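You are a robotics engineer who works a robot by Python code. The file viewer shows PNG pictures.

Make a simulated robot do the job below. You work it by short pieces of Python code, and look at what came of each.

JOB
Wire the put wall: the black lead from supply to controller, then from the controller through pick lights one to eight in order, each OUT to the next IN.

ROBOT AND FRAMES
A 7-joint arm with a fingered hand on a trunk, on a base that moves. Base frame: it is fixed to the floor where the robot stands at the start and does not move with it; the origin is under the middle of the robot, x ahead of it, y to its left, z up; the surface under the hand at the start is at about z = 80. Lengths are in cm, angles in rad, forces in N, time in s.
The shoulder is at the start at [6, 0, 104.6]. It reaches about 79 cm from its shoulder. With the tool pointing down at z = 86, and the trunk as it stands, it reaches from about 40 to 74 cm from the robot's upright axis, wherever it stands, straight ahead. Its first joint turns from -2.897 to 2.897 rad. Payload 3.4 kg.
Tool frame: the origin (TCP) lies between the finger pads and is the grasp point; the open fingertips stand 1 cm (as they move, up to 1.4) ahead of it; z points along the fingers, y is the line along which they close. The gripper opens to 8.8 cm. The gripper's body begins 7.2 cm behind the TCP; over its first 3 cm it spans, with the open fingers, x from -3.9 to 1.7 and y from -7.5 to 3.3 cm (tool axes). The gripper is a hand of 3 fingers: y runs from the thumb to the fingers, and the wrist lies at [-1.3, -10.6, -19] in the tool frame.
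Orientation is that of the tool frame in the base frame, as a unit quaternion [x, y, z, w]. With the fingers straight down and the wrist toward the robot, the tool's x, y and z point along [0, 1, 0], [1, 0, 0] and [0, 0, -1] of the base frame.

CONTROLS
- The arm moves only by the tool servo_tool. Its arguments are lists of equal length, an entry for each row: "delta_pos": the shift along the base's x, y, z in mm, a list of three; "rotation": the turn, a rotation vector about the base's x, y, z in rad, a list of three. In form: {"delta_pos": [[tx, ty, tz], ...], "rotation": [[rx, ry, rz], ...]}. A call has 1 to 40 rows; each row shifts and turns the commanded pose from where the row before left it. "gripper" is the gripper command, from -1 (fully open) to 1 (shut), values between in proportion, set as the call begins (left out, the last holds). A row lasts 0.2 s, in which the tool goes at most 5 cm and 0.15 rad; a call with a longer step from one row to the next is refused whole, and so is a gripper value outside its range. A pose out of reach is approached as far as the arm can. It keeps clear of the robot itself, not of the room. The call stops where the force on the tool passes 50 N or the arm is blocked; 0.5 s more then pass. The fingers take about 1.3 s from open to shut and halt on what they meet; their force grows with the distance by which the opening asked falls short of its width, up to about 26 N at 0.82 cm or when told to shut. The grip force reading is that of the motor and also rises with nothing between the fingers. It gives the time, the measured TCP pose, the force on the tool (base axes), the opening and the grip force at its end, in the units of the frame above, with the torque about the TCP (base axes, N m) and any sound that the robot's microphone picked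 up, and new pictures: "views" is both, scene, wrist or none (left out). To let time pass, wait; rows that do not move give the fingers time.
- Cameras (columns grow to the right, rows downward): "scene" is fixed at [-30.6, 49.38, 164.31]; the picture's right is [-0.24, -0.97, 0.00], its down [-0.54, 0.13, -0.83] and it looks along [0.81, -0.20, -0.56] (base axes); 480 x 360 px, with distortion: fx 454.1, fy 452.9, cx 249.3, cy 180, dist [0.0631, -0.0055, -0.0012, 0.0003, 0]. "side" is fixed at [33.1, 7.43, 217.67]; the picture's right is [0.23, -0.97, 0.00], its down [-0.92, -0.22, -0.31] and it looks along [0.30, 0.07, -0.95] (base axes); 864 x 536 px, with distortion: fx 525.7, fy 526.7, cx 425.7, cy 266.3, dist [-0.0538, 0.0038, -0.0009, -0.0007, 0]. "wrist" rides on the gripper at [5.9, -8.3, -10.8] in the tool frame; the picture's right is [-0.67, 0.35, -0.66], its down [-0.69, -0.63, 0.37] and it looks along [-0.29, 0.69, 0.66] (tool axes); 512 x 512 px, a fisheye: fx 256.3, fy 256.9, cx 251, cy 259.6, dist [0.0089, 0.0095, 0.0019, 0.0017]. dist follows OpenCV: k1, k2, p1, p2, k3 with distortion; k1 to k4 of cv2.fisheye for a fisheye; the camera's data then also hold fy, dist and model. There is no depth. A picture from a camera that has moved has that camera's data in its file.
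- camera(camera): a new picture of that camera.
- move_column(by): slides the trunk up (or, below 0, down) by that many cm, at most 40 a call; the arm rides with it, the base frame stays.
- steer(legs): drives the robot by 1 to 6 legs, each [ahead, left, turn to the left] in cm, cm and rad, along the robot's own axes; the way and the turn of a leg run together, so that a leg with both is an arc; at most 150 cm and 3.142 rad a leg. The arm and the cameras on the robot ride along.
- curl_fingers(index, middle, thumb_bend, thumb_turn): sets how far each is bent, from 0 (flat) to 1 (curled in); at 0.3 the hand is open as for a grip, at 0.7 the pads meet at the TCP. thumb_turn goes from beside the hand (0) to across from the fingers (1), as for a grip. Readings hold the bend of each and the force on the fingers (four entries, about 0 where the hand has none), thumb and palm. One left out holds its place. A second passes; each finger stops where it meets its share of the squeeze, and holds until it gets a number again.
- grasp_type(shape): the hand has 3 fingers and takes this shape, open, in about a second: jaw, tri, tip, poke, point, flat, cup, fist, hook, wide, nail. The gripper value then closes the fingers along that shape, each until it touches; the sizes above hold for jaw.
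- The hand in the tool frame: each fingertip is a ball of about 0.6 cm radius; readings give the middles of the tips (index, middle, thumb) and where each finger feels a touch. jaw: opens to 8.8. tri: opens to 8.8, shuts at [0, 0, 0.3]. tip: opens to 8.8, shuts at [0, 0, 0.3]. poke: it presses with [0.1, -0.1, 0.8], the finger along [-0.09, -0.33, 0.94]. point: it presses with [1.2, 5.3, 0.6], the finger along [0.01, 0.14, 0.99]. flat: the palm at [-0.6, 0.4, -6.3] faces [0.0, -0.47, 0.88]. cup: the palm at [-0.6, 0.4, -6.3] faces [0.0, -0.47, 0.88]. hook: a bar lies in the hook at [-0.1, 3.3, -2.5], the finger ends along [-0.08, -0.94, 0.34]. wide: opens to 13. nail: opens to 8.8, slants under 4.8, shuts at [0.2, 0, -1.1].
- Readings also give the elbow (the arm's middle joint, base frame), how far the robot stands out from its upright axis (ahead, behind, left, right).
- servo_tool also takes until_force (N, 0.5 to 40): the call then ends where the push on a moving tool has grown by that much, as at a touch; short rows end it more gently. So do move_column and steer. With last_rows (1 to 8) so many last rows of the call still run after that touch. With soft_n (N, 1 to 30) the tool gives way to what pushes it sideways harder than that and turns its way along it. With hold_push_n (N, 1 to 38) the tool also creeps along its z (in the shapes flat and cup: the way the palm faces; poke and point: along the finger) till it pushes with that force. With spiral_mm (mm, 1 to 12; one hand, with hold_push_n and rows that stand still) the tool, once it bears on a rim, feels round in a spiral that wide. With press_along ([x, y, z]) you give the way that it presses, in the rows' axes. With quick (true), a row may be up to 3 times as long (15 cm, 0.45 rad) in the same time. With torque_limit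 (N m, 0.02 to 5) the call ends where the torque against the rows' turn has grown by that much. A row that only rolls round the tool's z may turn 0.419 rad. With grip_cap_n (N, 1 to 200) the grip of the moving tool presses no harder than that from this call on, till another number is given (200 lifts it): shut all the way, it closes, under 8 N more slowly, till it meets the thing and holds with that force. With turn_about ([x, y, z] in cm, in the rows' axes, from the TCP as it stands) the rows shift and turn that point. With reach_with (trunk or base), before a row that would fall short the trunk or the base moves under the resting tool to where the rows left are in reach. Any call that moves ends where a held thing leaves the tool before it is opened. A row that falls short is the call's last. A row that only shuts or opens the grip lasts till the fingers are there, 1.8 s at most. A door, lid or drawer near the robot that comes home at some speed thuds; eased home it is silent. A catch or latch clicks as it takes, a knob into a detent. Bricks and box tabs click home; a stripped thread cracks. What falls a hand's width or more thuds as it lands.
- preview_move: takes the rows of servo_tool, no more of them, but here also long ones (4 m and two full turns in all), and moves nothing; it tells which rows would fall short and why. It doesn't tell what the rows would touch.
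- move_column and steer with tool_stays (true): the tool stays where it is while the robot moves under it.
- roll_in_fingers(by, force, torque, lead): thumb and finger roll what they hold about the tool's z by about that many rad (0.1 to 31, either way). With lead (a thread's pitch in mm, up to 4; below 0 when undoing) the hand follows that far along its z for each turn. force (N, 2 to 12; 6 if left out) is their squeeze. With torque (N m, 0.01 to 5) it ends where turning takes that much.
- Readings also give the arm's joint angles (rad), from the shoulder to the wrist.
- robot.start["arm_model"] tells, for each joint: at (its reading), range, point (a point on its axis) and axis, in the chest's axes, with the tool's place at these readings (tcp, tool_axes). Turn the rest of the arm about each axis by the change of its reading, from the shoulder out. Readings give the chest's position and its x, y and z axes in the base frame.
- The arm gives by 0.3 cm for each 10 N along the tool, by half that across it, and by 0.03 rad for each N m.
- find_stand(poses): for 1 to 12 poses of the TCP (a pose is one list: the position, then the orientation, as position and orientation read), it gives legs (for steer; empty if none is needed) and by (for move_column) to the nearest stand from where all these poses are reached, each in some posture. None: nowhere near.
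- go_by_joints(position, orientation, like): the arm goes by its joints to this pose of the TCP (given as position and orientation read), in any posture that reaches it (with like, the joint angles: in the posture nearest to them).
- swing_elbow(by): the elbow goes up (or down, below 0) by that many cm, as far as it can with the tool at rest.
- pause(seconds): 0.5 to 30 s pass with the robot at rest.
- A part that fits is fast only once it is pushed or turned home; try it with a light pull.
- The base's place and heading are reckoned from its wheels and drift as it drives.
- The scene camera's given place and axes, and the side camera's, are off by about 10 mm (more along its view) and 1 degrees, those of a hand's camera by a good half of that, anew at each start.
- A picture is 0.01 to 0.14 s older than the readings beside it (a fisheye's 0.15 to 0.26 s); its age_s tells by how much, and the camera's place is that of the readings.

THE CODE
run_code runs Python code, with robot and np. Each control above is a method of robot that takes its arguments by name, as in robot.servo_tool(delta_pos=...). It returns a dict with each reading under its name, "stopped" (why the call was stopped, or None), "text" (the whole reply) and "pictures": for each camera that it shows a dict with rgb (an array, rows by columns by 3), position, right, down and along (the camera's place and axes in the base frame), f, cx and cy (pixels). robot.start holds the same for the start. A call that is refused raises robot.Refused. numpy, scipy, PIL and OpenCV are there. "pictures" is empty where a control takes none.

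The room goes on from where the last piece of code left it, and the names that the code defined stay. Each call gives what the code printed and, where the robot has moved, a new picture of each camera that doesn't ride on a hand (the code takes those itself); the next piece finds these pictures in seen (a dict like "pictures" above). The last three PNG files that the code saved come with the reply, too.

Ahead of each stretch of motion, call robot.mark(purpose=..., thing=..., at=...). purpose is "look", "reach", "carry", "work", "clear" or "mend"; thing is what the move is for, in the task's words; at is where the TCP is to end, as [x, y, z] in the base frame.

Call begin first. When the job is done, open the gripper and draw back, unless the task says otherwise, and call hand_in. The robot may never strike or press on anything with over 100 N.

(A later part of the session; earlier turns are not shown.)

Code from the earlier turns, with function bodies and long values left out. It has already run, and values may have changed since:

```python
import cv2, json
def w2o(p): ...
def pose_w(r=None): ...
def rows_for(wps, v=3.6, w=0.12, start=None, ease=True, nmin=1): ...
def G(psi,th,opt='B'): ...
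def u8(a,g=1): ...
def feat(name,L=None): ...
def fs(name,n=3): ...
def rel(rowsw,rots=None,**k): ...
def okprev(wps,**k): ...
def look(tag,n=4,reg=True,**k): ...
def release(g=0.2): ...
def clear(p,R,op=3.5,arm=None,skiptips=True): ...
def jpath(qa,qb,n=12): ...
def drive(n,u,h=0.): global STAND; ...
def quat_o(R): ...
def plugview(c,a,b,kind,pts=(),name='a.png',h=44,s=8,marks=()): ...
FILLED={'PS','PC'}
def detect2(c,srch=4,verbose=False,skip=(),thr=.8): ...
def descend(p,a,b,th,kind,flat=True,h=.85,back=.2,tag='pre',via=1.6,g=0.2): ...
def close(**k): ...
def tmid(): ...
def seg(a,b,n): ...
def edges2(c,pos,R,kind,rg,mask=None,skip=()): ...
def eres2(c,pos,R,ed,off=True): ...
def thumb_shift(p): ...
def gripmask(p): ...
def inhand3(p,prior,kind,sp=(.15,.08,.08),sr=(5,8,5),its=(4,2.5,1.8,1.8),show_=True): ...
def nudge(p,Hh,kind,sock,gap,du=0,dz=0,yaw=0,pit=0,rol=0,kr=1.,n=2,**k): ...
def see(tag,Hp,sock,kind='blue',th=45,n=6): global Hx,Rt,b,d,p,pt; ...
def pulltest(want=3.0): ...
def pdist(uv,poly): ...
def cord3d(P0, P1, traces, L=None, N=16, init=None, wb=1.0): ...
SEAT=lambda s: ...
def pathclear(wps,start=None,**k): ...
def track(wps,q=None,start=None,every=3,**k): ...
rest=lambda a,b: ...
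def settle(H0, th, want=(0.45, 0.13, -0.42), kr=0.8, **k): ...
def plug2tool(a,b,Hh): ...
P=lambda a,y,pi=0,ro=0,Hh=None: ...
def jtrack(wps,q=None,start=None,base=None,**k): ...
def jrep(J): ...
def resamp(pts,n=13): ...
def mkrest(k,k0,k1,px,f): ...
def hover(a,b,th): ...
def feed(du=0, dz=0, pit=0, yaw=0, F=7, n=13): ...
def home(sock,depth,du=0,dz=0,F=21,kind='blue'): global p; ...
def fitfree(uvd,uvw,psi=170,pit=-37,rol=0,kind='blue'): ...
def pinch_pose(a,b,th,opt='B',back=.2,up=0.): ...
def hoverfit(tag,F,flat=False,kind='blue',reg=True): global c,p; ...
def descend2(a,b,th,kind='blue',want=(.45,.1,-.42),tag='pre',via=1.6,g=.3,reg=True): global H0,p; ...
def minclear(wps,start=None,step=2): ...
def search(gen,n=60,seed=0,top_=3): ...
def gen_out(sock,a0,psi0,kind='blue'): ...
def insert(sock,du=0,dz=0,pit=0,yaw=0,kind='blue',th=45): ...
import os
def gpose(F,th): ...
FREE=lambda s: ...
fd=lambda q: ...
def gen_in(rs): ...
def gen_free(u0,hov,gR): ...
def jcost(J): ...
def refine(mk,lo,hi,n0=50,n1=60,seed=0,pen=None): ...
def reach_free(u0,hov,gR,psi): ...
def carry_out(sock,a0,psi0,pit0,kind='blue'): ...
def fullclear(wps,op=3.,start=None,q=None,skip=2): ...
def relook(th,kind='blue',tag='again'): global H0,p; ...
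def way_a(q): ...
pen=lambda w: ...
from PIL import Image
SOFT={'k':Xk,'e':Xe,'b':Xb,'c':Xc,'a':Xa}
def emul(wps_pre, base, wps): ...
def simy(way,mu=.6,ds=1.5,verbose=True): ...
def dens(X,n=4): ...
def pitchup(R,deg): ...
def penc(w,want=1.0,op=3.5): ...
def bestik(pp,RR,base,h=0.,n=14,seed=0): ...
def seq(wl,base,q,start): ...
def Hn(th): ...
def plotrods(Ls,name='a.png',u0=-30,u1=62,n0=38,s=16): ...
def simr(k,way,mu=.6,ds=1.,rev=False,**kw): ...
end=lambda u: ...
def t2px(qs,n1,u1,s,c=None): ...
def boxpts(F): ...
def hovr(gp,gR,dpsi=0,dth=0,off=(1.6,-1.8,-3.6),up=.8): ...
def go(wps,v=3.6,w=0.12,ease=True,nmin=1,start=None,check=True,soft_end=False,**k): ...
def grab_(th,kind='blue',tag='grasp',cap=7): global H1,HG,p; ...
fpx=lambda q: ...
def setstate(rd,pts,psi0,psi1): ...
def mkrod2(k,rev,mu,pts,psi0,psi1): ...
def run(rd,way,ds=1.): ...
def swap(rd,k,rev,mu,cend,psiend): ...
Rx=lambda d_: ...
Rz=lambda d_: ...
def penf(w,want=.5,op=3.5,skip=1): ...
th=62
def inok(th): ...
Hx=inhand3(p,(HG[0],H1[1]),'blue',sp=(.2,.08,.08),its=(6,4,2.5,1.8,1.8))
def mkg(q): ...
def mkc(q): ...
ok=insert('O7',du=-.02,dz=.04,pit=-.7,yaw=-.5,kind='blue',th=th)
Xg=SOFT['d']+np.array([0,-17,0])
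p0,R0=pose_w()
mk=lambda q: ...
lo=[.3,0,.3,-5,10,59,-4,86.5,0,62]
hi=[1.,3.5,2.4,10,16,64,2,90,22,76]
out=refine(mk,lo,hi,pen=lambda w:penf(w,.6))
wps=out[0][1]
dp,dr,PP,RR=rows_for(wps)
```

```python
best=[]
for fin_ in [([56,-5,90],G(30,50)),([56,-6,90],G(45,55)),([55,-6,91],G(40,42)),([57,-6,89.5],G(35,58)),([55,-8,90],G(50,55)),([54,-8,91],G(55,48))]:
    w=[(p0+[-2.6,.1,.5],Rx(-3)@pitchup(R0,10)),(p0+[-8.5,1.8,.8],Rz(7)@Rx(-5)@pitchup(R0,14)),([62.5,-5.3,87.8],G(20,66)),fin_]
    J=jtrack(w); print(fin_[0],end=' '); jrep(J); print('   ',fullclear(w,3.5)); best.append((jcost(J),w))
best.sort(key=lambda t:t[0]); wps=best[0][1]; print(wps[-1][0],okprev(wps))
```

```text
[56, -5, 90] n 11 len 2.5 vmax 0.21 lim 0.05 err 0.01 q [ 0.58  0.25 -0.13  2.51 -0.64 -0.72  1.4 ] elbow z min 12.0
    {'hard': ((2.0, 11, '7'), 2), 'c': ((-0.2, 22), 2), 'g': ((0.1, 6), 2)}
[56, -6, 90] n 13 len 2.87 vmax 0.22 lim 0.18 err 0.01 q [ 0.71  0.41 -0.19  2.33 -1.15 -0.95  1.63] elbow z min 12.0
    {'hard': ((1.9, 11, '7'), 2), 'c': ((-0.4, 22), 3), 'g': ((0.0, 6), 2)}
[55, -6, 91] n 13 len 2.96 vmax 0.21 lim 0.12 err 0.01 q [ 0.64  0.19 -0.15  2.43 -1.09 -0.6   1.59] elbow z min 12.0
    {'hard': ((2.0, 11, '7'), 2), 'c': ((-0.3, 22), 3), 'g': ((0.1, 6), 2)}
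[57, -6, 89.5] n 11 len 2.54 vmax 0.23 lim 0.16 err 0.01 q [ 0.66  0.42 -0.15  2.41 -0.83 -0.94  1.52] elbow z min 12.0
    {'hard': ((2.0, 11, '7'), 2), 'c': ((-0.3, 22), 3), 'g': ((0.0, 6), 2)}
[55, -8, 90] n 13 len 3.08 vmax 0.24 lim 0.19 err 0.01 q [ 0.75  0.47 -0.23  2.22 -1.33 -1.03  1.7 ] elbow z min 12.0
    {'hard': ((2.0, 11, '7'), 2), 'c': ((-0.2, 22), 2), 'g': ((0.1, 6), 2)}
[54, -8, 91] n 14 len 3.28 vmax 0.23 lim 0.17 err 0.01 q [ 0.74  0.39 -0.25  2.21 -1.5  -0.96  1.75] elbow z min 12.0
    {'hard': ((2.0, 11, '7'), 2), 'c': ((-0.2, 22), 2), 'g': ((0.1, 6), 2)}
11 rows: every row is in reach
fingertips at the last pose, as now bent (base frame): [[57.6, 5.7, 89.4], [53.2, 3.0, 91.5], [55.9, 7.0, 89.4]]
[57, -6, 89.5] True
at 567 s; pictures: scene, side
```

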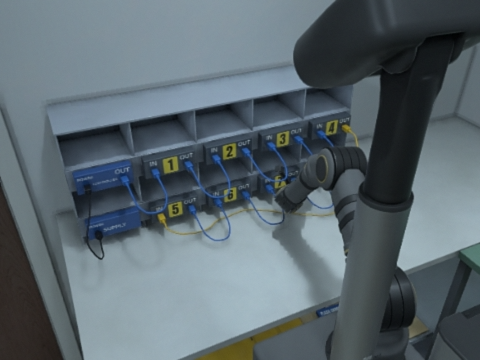

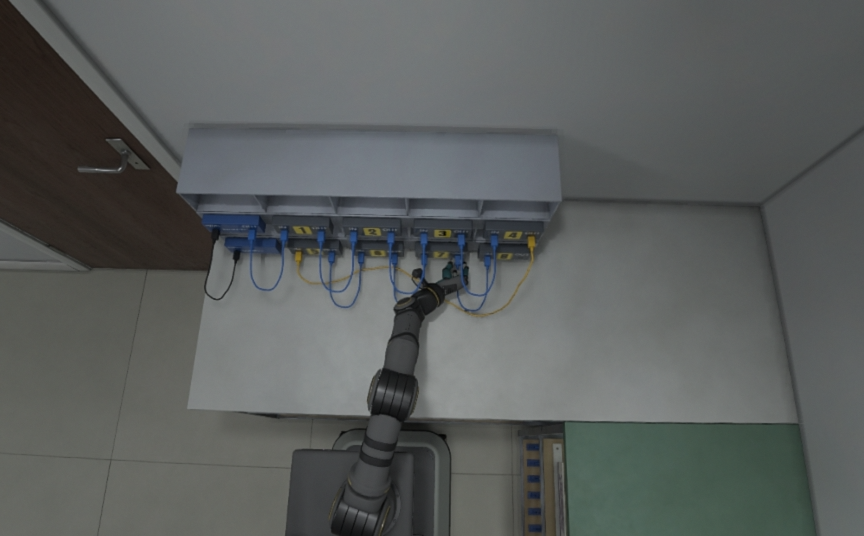

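```python
fc=fullclear(wps,8.8); print(fc)
gq=-1 if all(v[0][0]>=-.35 for k,v in fc.items()) and fc['hard'][0][0]>1 else 0.1
robot.mark(purpose="clear", thing="last blue lead's plug in pick light seven OUT", at=[float(v) for v in w2o(np.array(wps[-1][0],float))])
release(0.2)
go(wps,gripper=gq,soft_end=True)
p=look('final',n=6)
Image.fromarray(cv2.resize(u8(p['flt'],1.5),None,fx=3,fy=3,interpolation=cv2.INTER_CUBIC)).save('a.png')
```

```text
{'hard': ((1.7, 11, '7'), 2), 'c': ((-0.3, 22), 3), 'd': ((1.4, 12), 4), 'g': ((0.0, 6), 2)}
t 568.6 stop None W [79.09 -7.71 85.52] F [-0.1  0.   0. ] open 3.47 0.1 q [ 0.3   0.97  0.16  1.53  0.92 -0.77  0.63] chest 104.37
    {'mean force': [0.37, 0.02, 0.07], "joints allow a turn about the tool's z of": [3.84, -6.283]}
t 571.7 stop None W [56.78 -5.97 89.54] F [-0.1 -0.3 -0.4] open 8.29 0.1 q [ 0.67  0.42 -0.14  2.41 -0.83 -0.95  1.51] chest 104.39
    {"joints allow a turn about the tool's z of": [0.524, -5.236]}
   err [-0.22  0.03  0.04] [-0.16 -0.33 -0.12]
stand 8 [ 0.199 -0.222  0.959] change [-0.001  0.005  0.097] sd [0.001 0.037 0.098] cost 49.5
   final [-0.034  0.061  0.037  0.001 -0.001 -0.   ] {'L3': 0.2, 'i3': 0.4, 'o3': 0.3, 'i4': 0.2, 'o4': 0.2, 'L6': 0.0, 'i6': 0.1, 'o6': 0.1, 'L7': 0.0, 'i7': 0.3, 'o7': 0.2, 'L8': 0.1, 'i8': 0.2, 'o8': 0.1, 'O8': 0.4}
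at 572 s; pictures: scene, side, a.png
```

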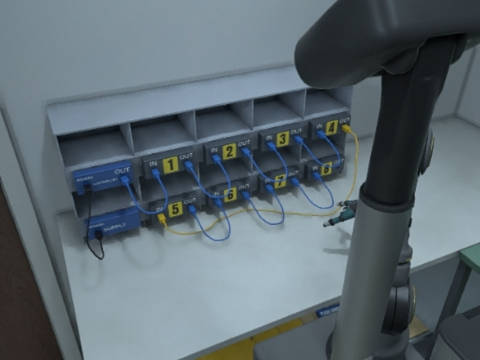

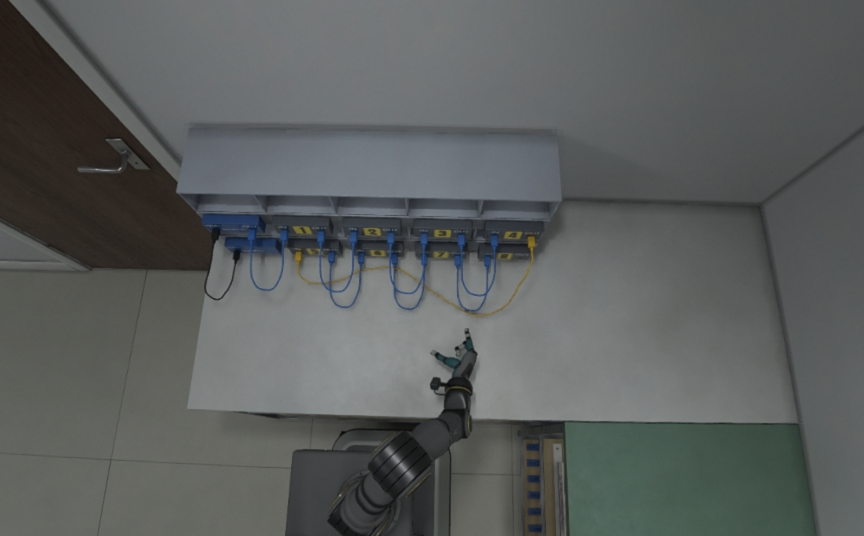

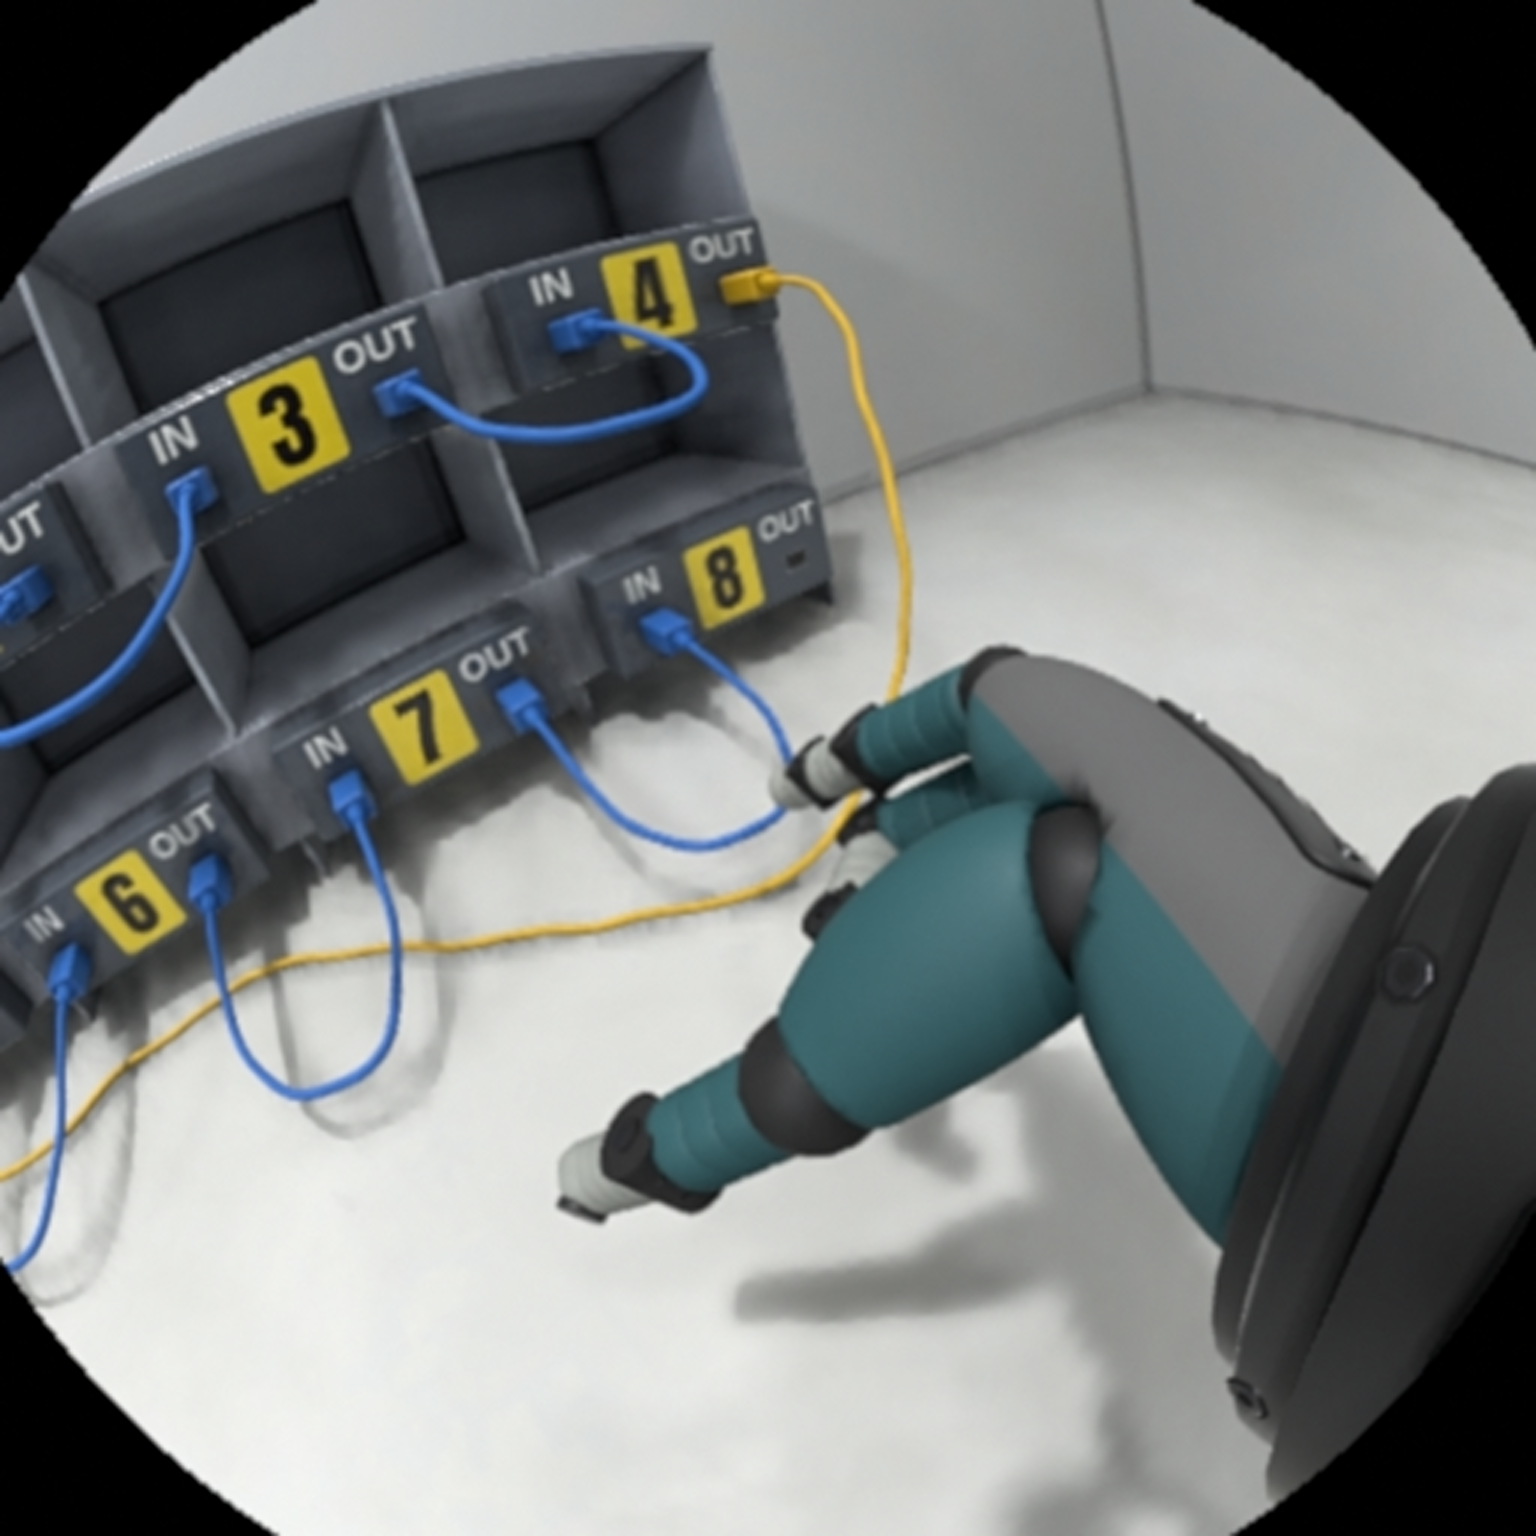

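```python
cS=fs('scene',8); cD=fs('side',8)
A=cv2.resize(u8(cD['flt'][205:325,190:560],1.9),None,fx=5,fy=5,interpolation=cv2.INTER_CUBIC); Image.fromarray(A).save('a.png')
B=cv2.resize(u8(cS['flt'][105:270,55:375],1.7),None,fx=6,fy=6,interpolation=cv2.INTER_CUBIC); Image.fromarray(B).save('b.png')
tiles=[]
order=['PS','PC','OC','I1','O1','I2','O2','I3','O3','I4','O4','I5','O5','I6','O6','I7','O7','I8']
for s_ in order:
    try:
        a_,b_=SEAT(s_); kind='black' if s_ in('PS','PC') else 'blue'
        if kind=='black':
            try: a_,b_=SEAT(s_,kind)
            except Exception: pass
        plugview(cD,a_,b_,kind,(),'t.png',h=14,s=7); t_=np.array(Image.open('t.png').convert('RGB')); t_=cv2.resize(t_,(400,200)); cv2.putText(t_,s_,(165,190),0,.6,(255,255,255),2); tiles.append(t_)
    except Exception as e: print(s_,repr(e)); tiles.append(np.zeros((200,400,3),np.uint8))
os.remove('t.png')
tiles+= [np.zeros((200,400,3),np.uint8)]*2
Image.fromarray(np.vstack([np.hstack(tiles[i:i+4]) for i in range(0,20,4)])).save('c.png'); print(sorted(FILLED),len(FILLED))
```

```text
['I1', 'I2', 'I3', 'I4', 'I5', 'I6', 'I7', 'I8', 'O1', 'O2', 'O3', 'O4', 'O5', 'O6', 'O7', 'OC', 'PC', 'PS'] 18
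at 572 s; pictures: a.png, b.png, c.png
```

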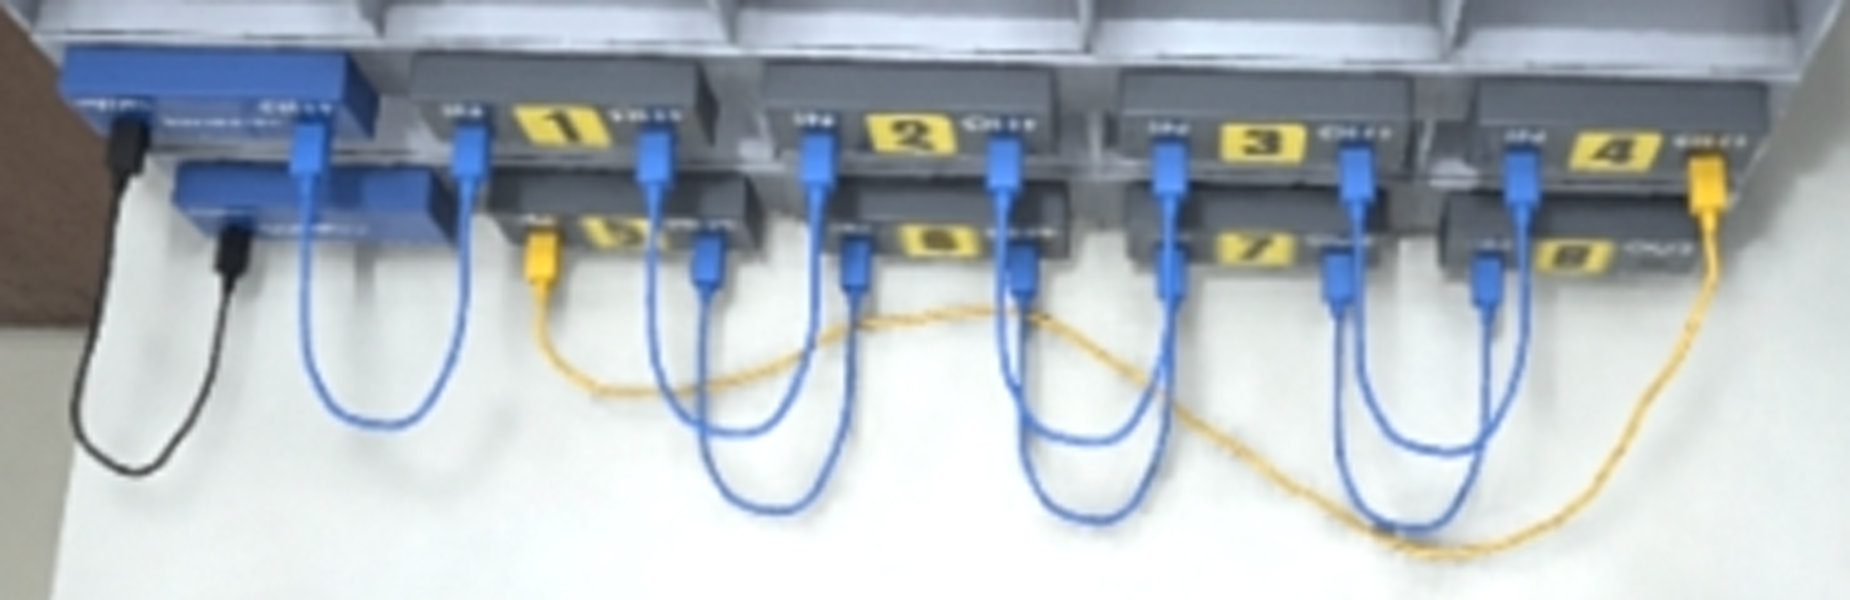

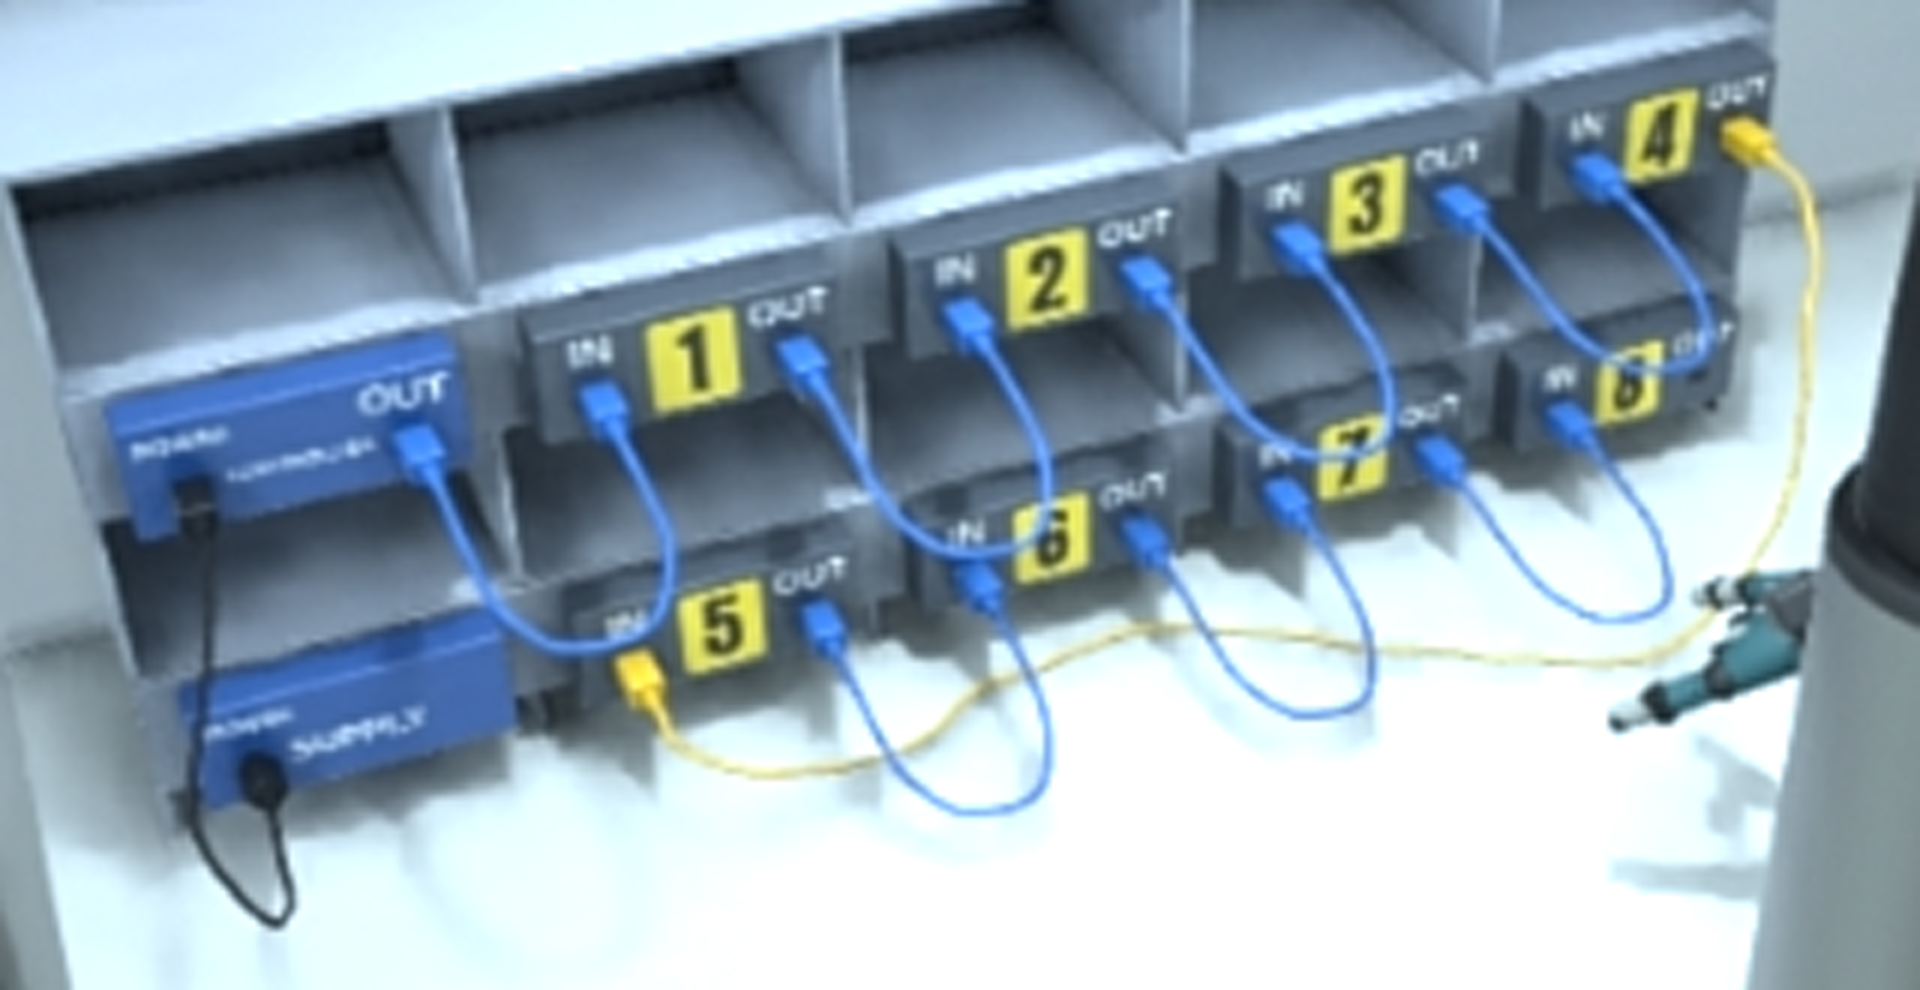

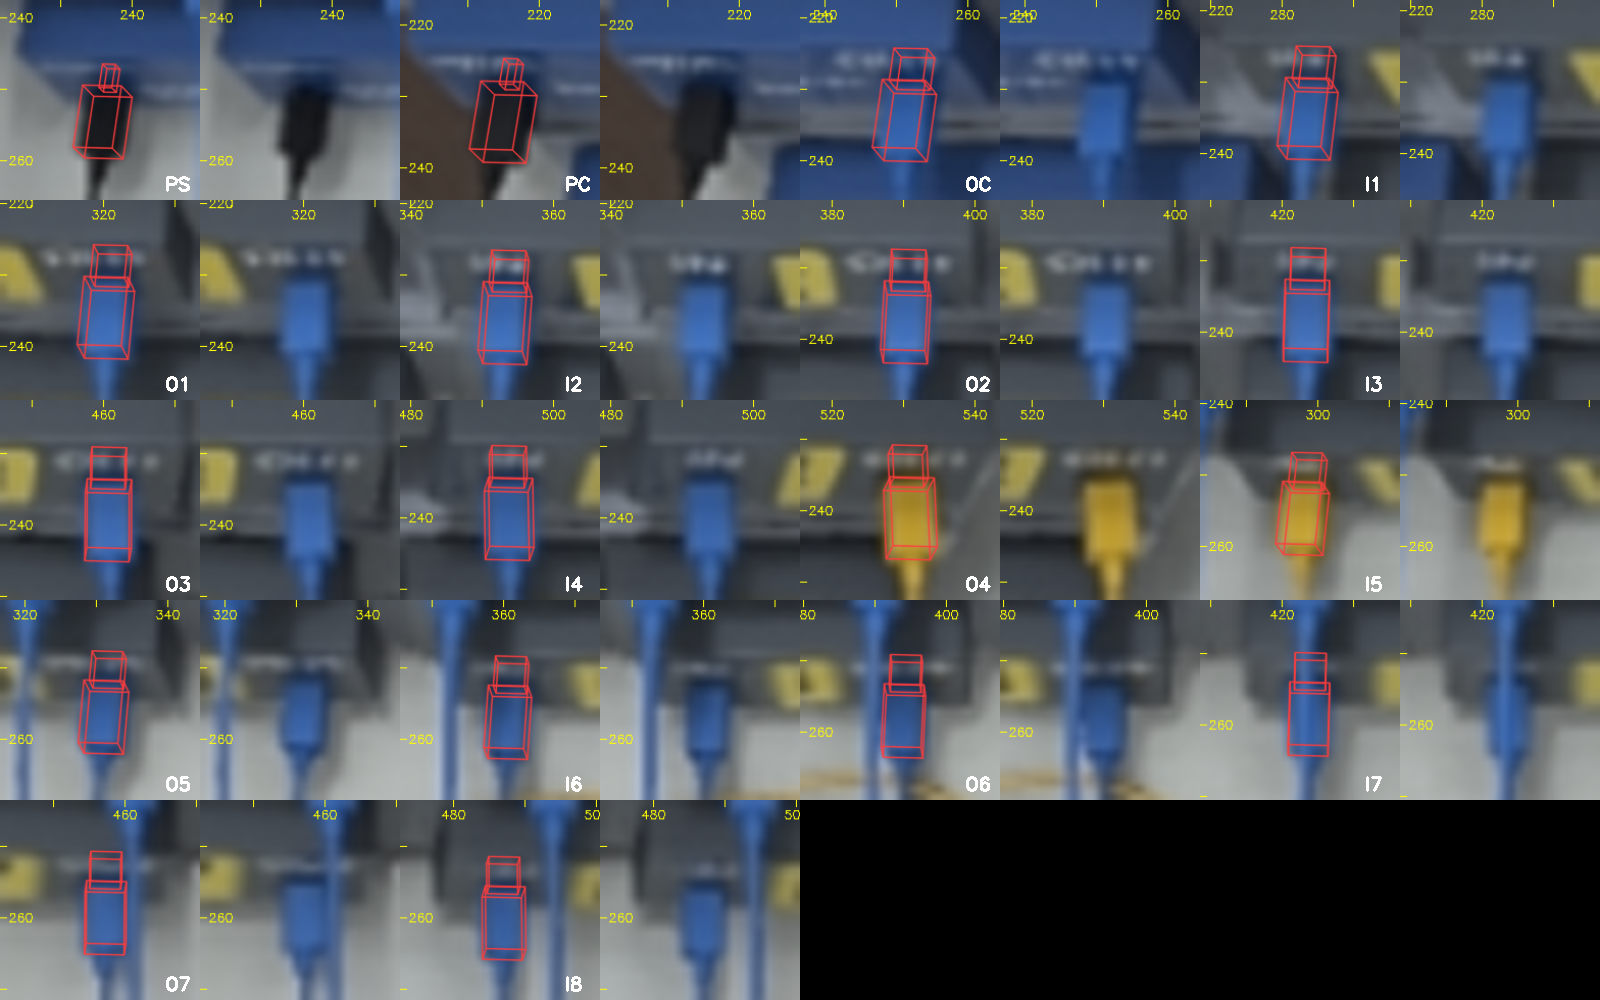

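Request:
hand_in()

```text
Handed in.
```

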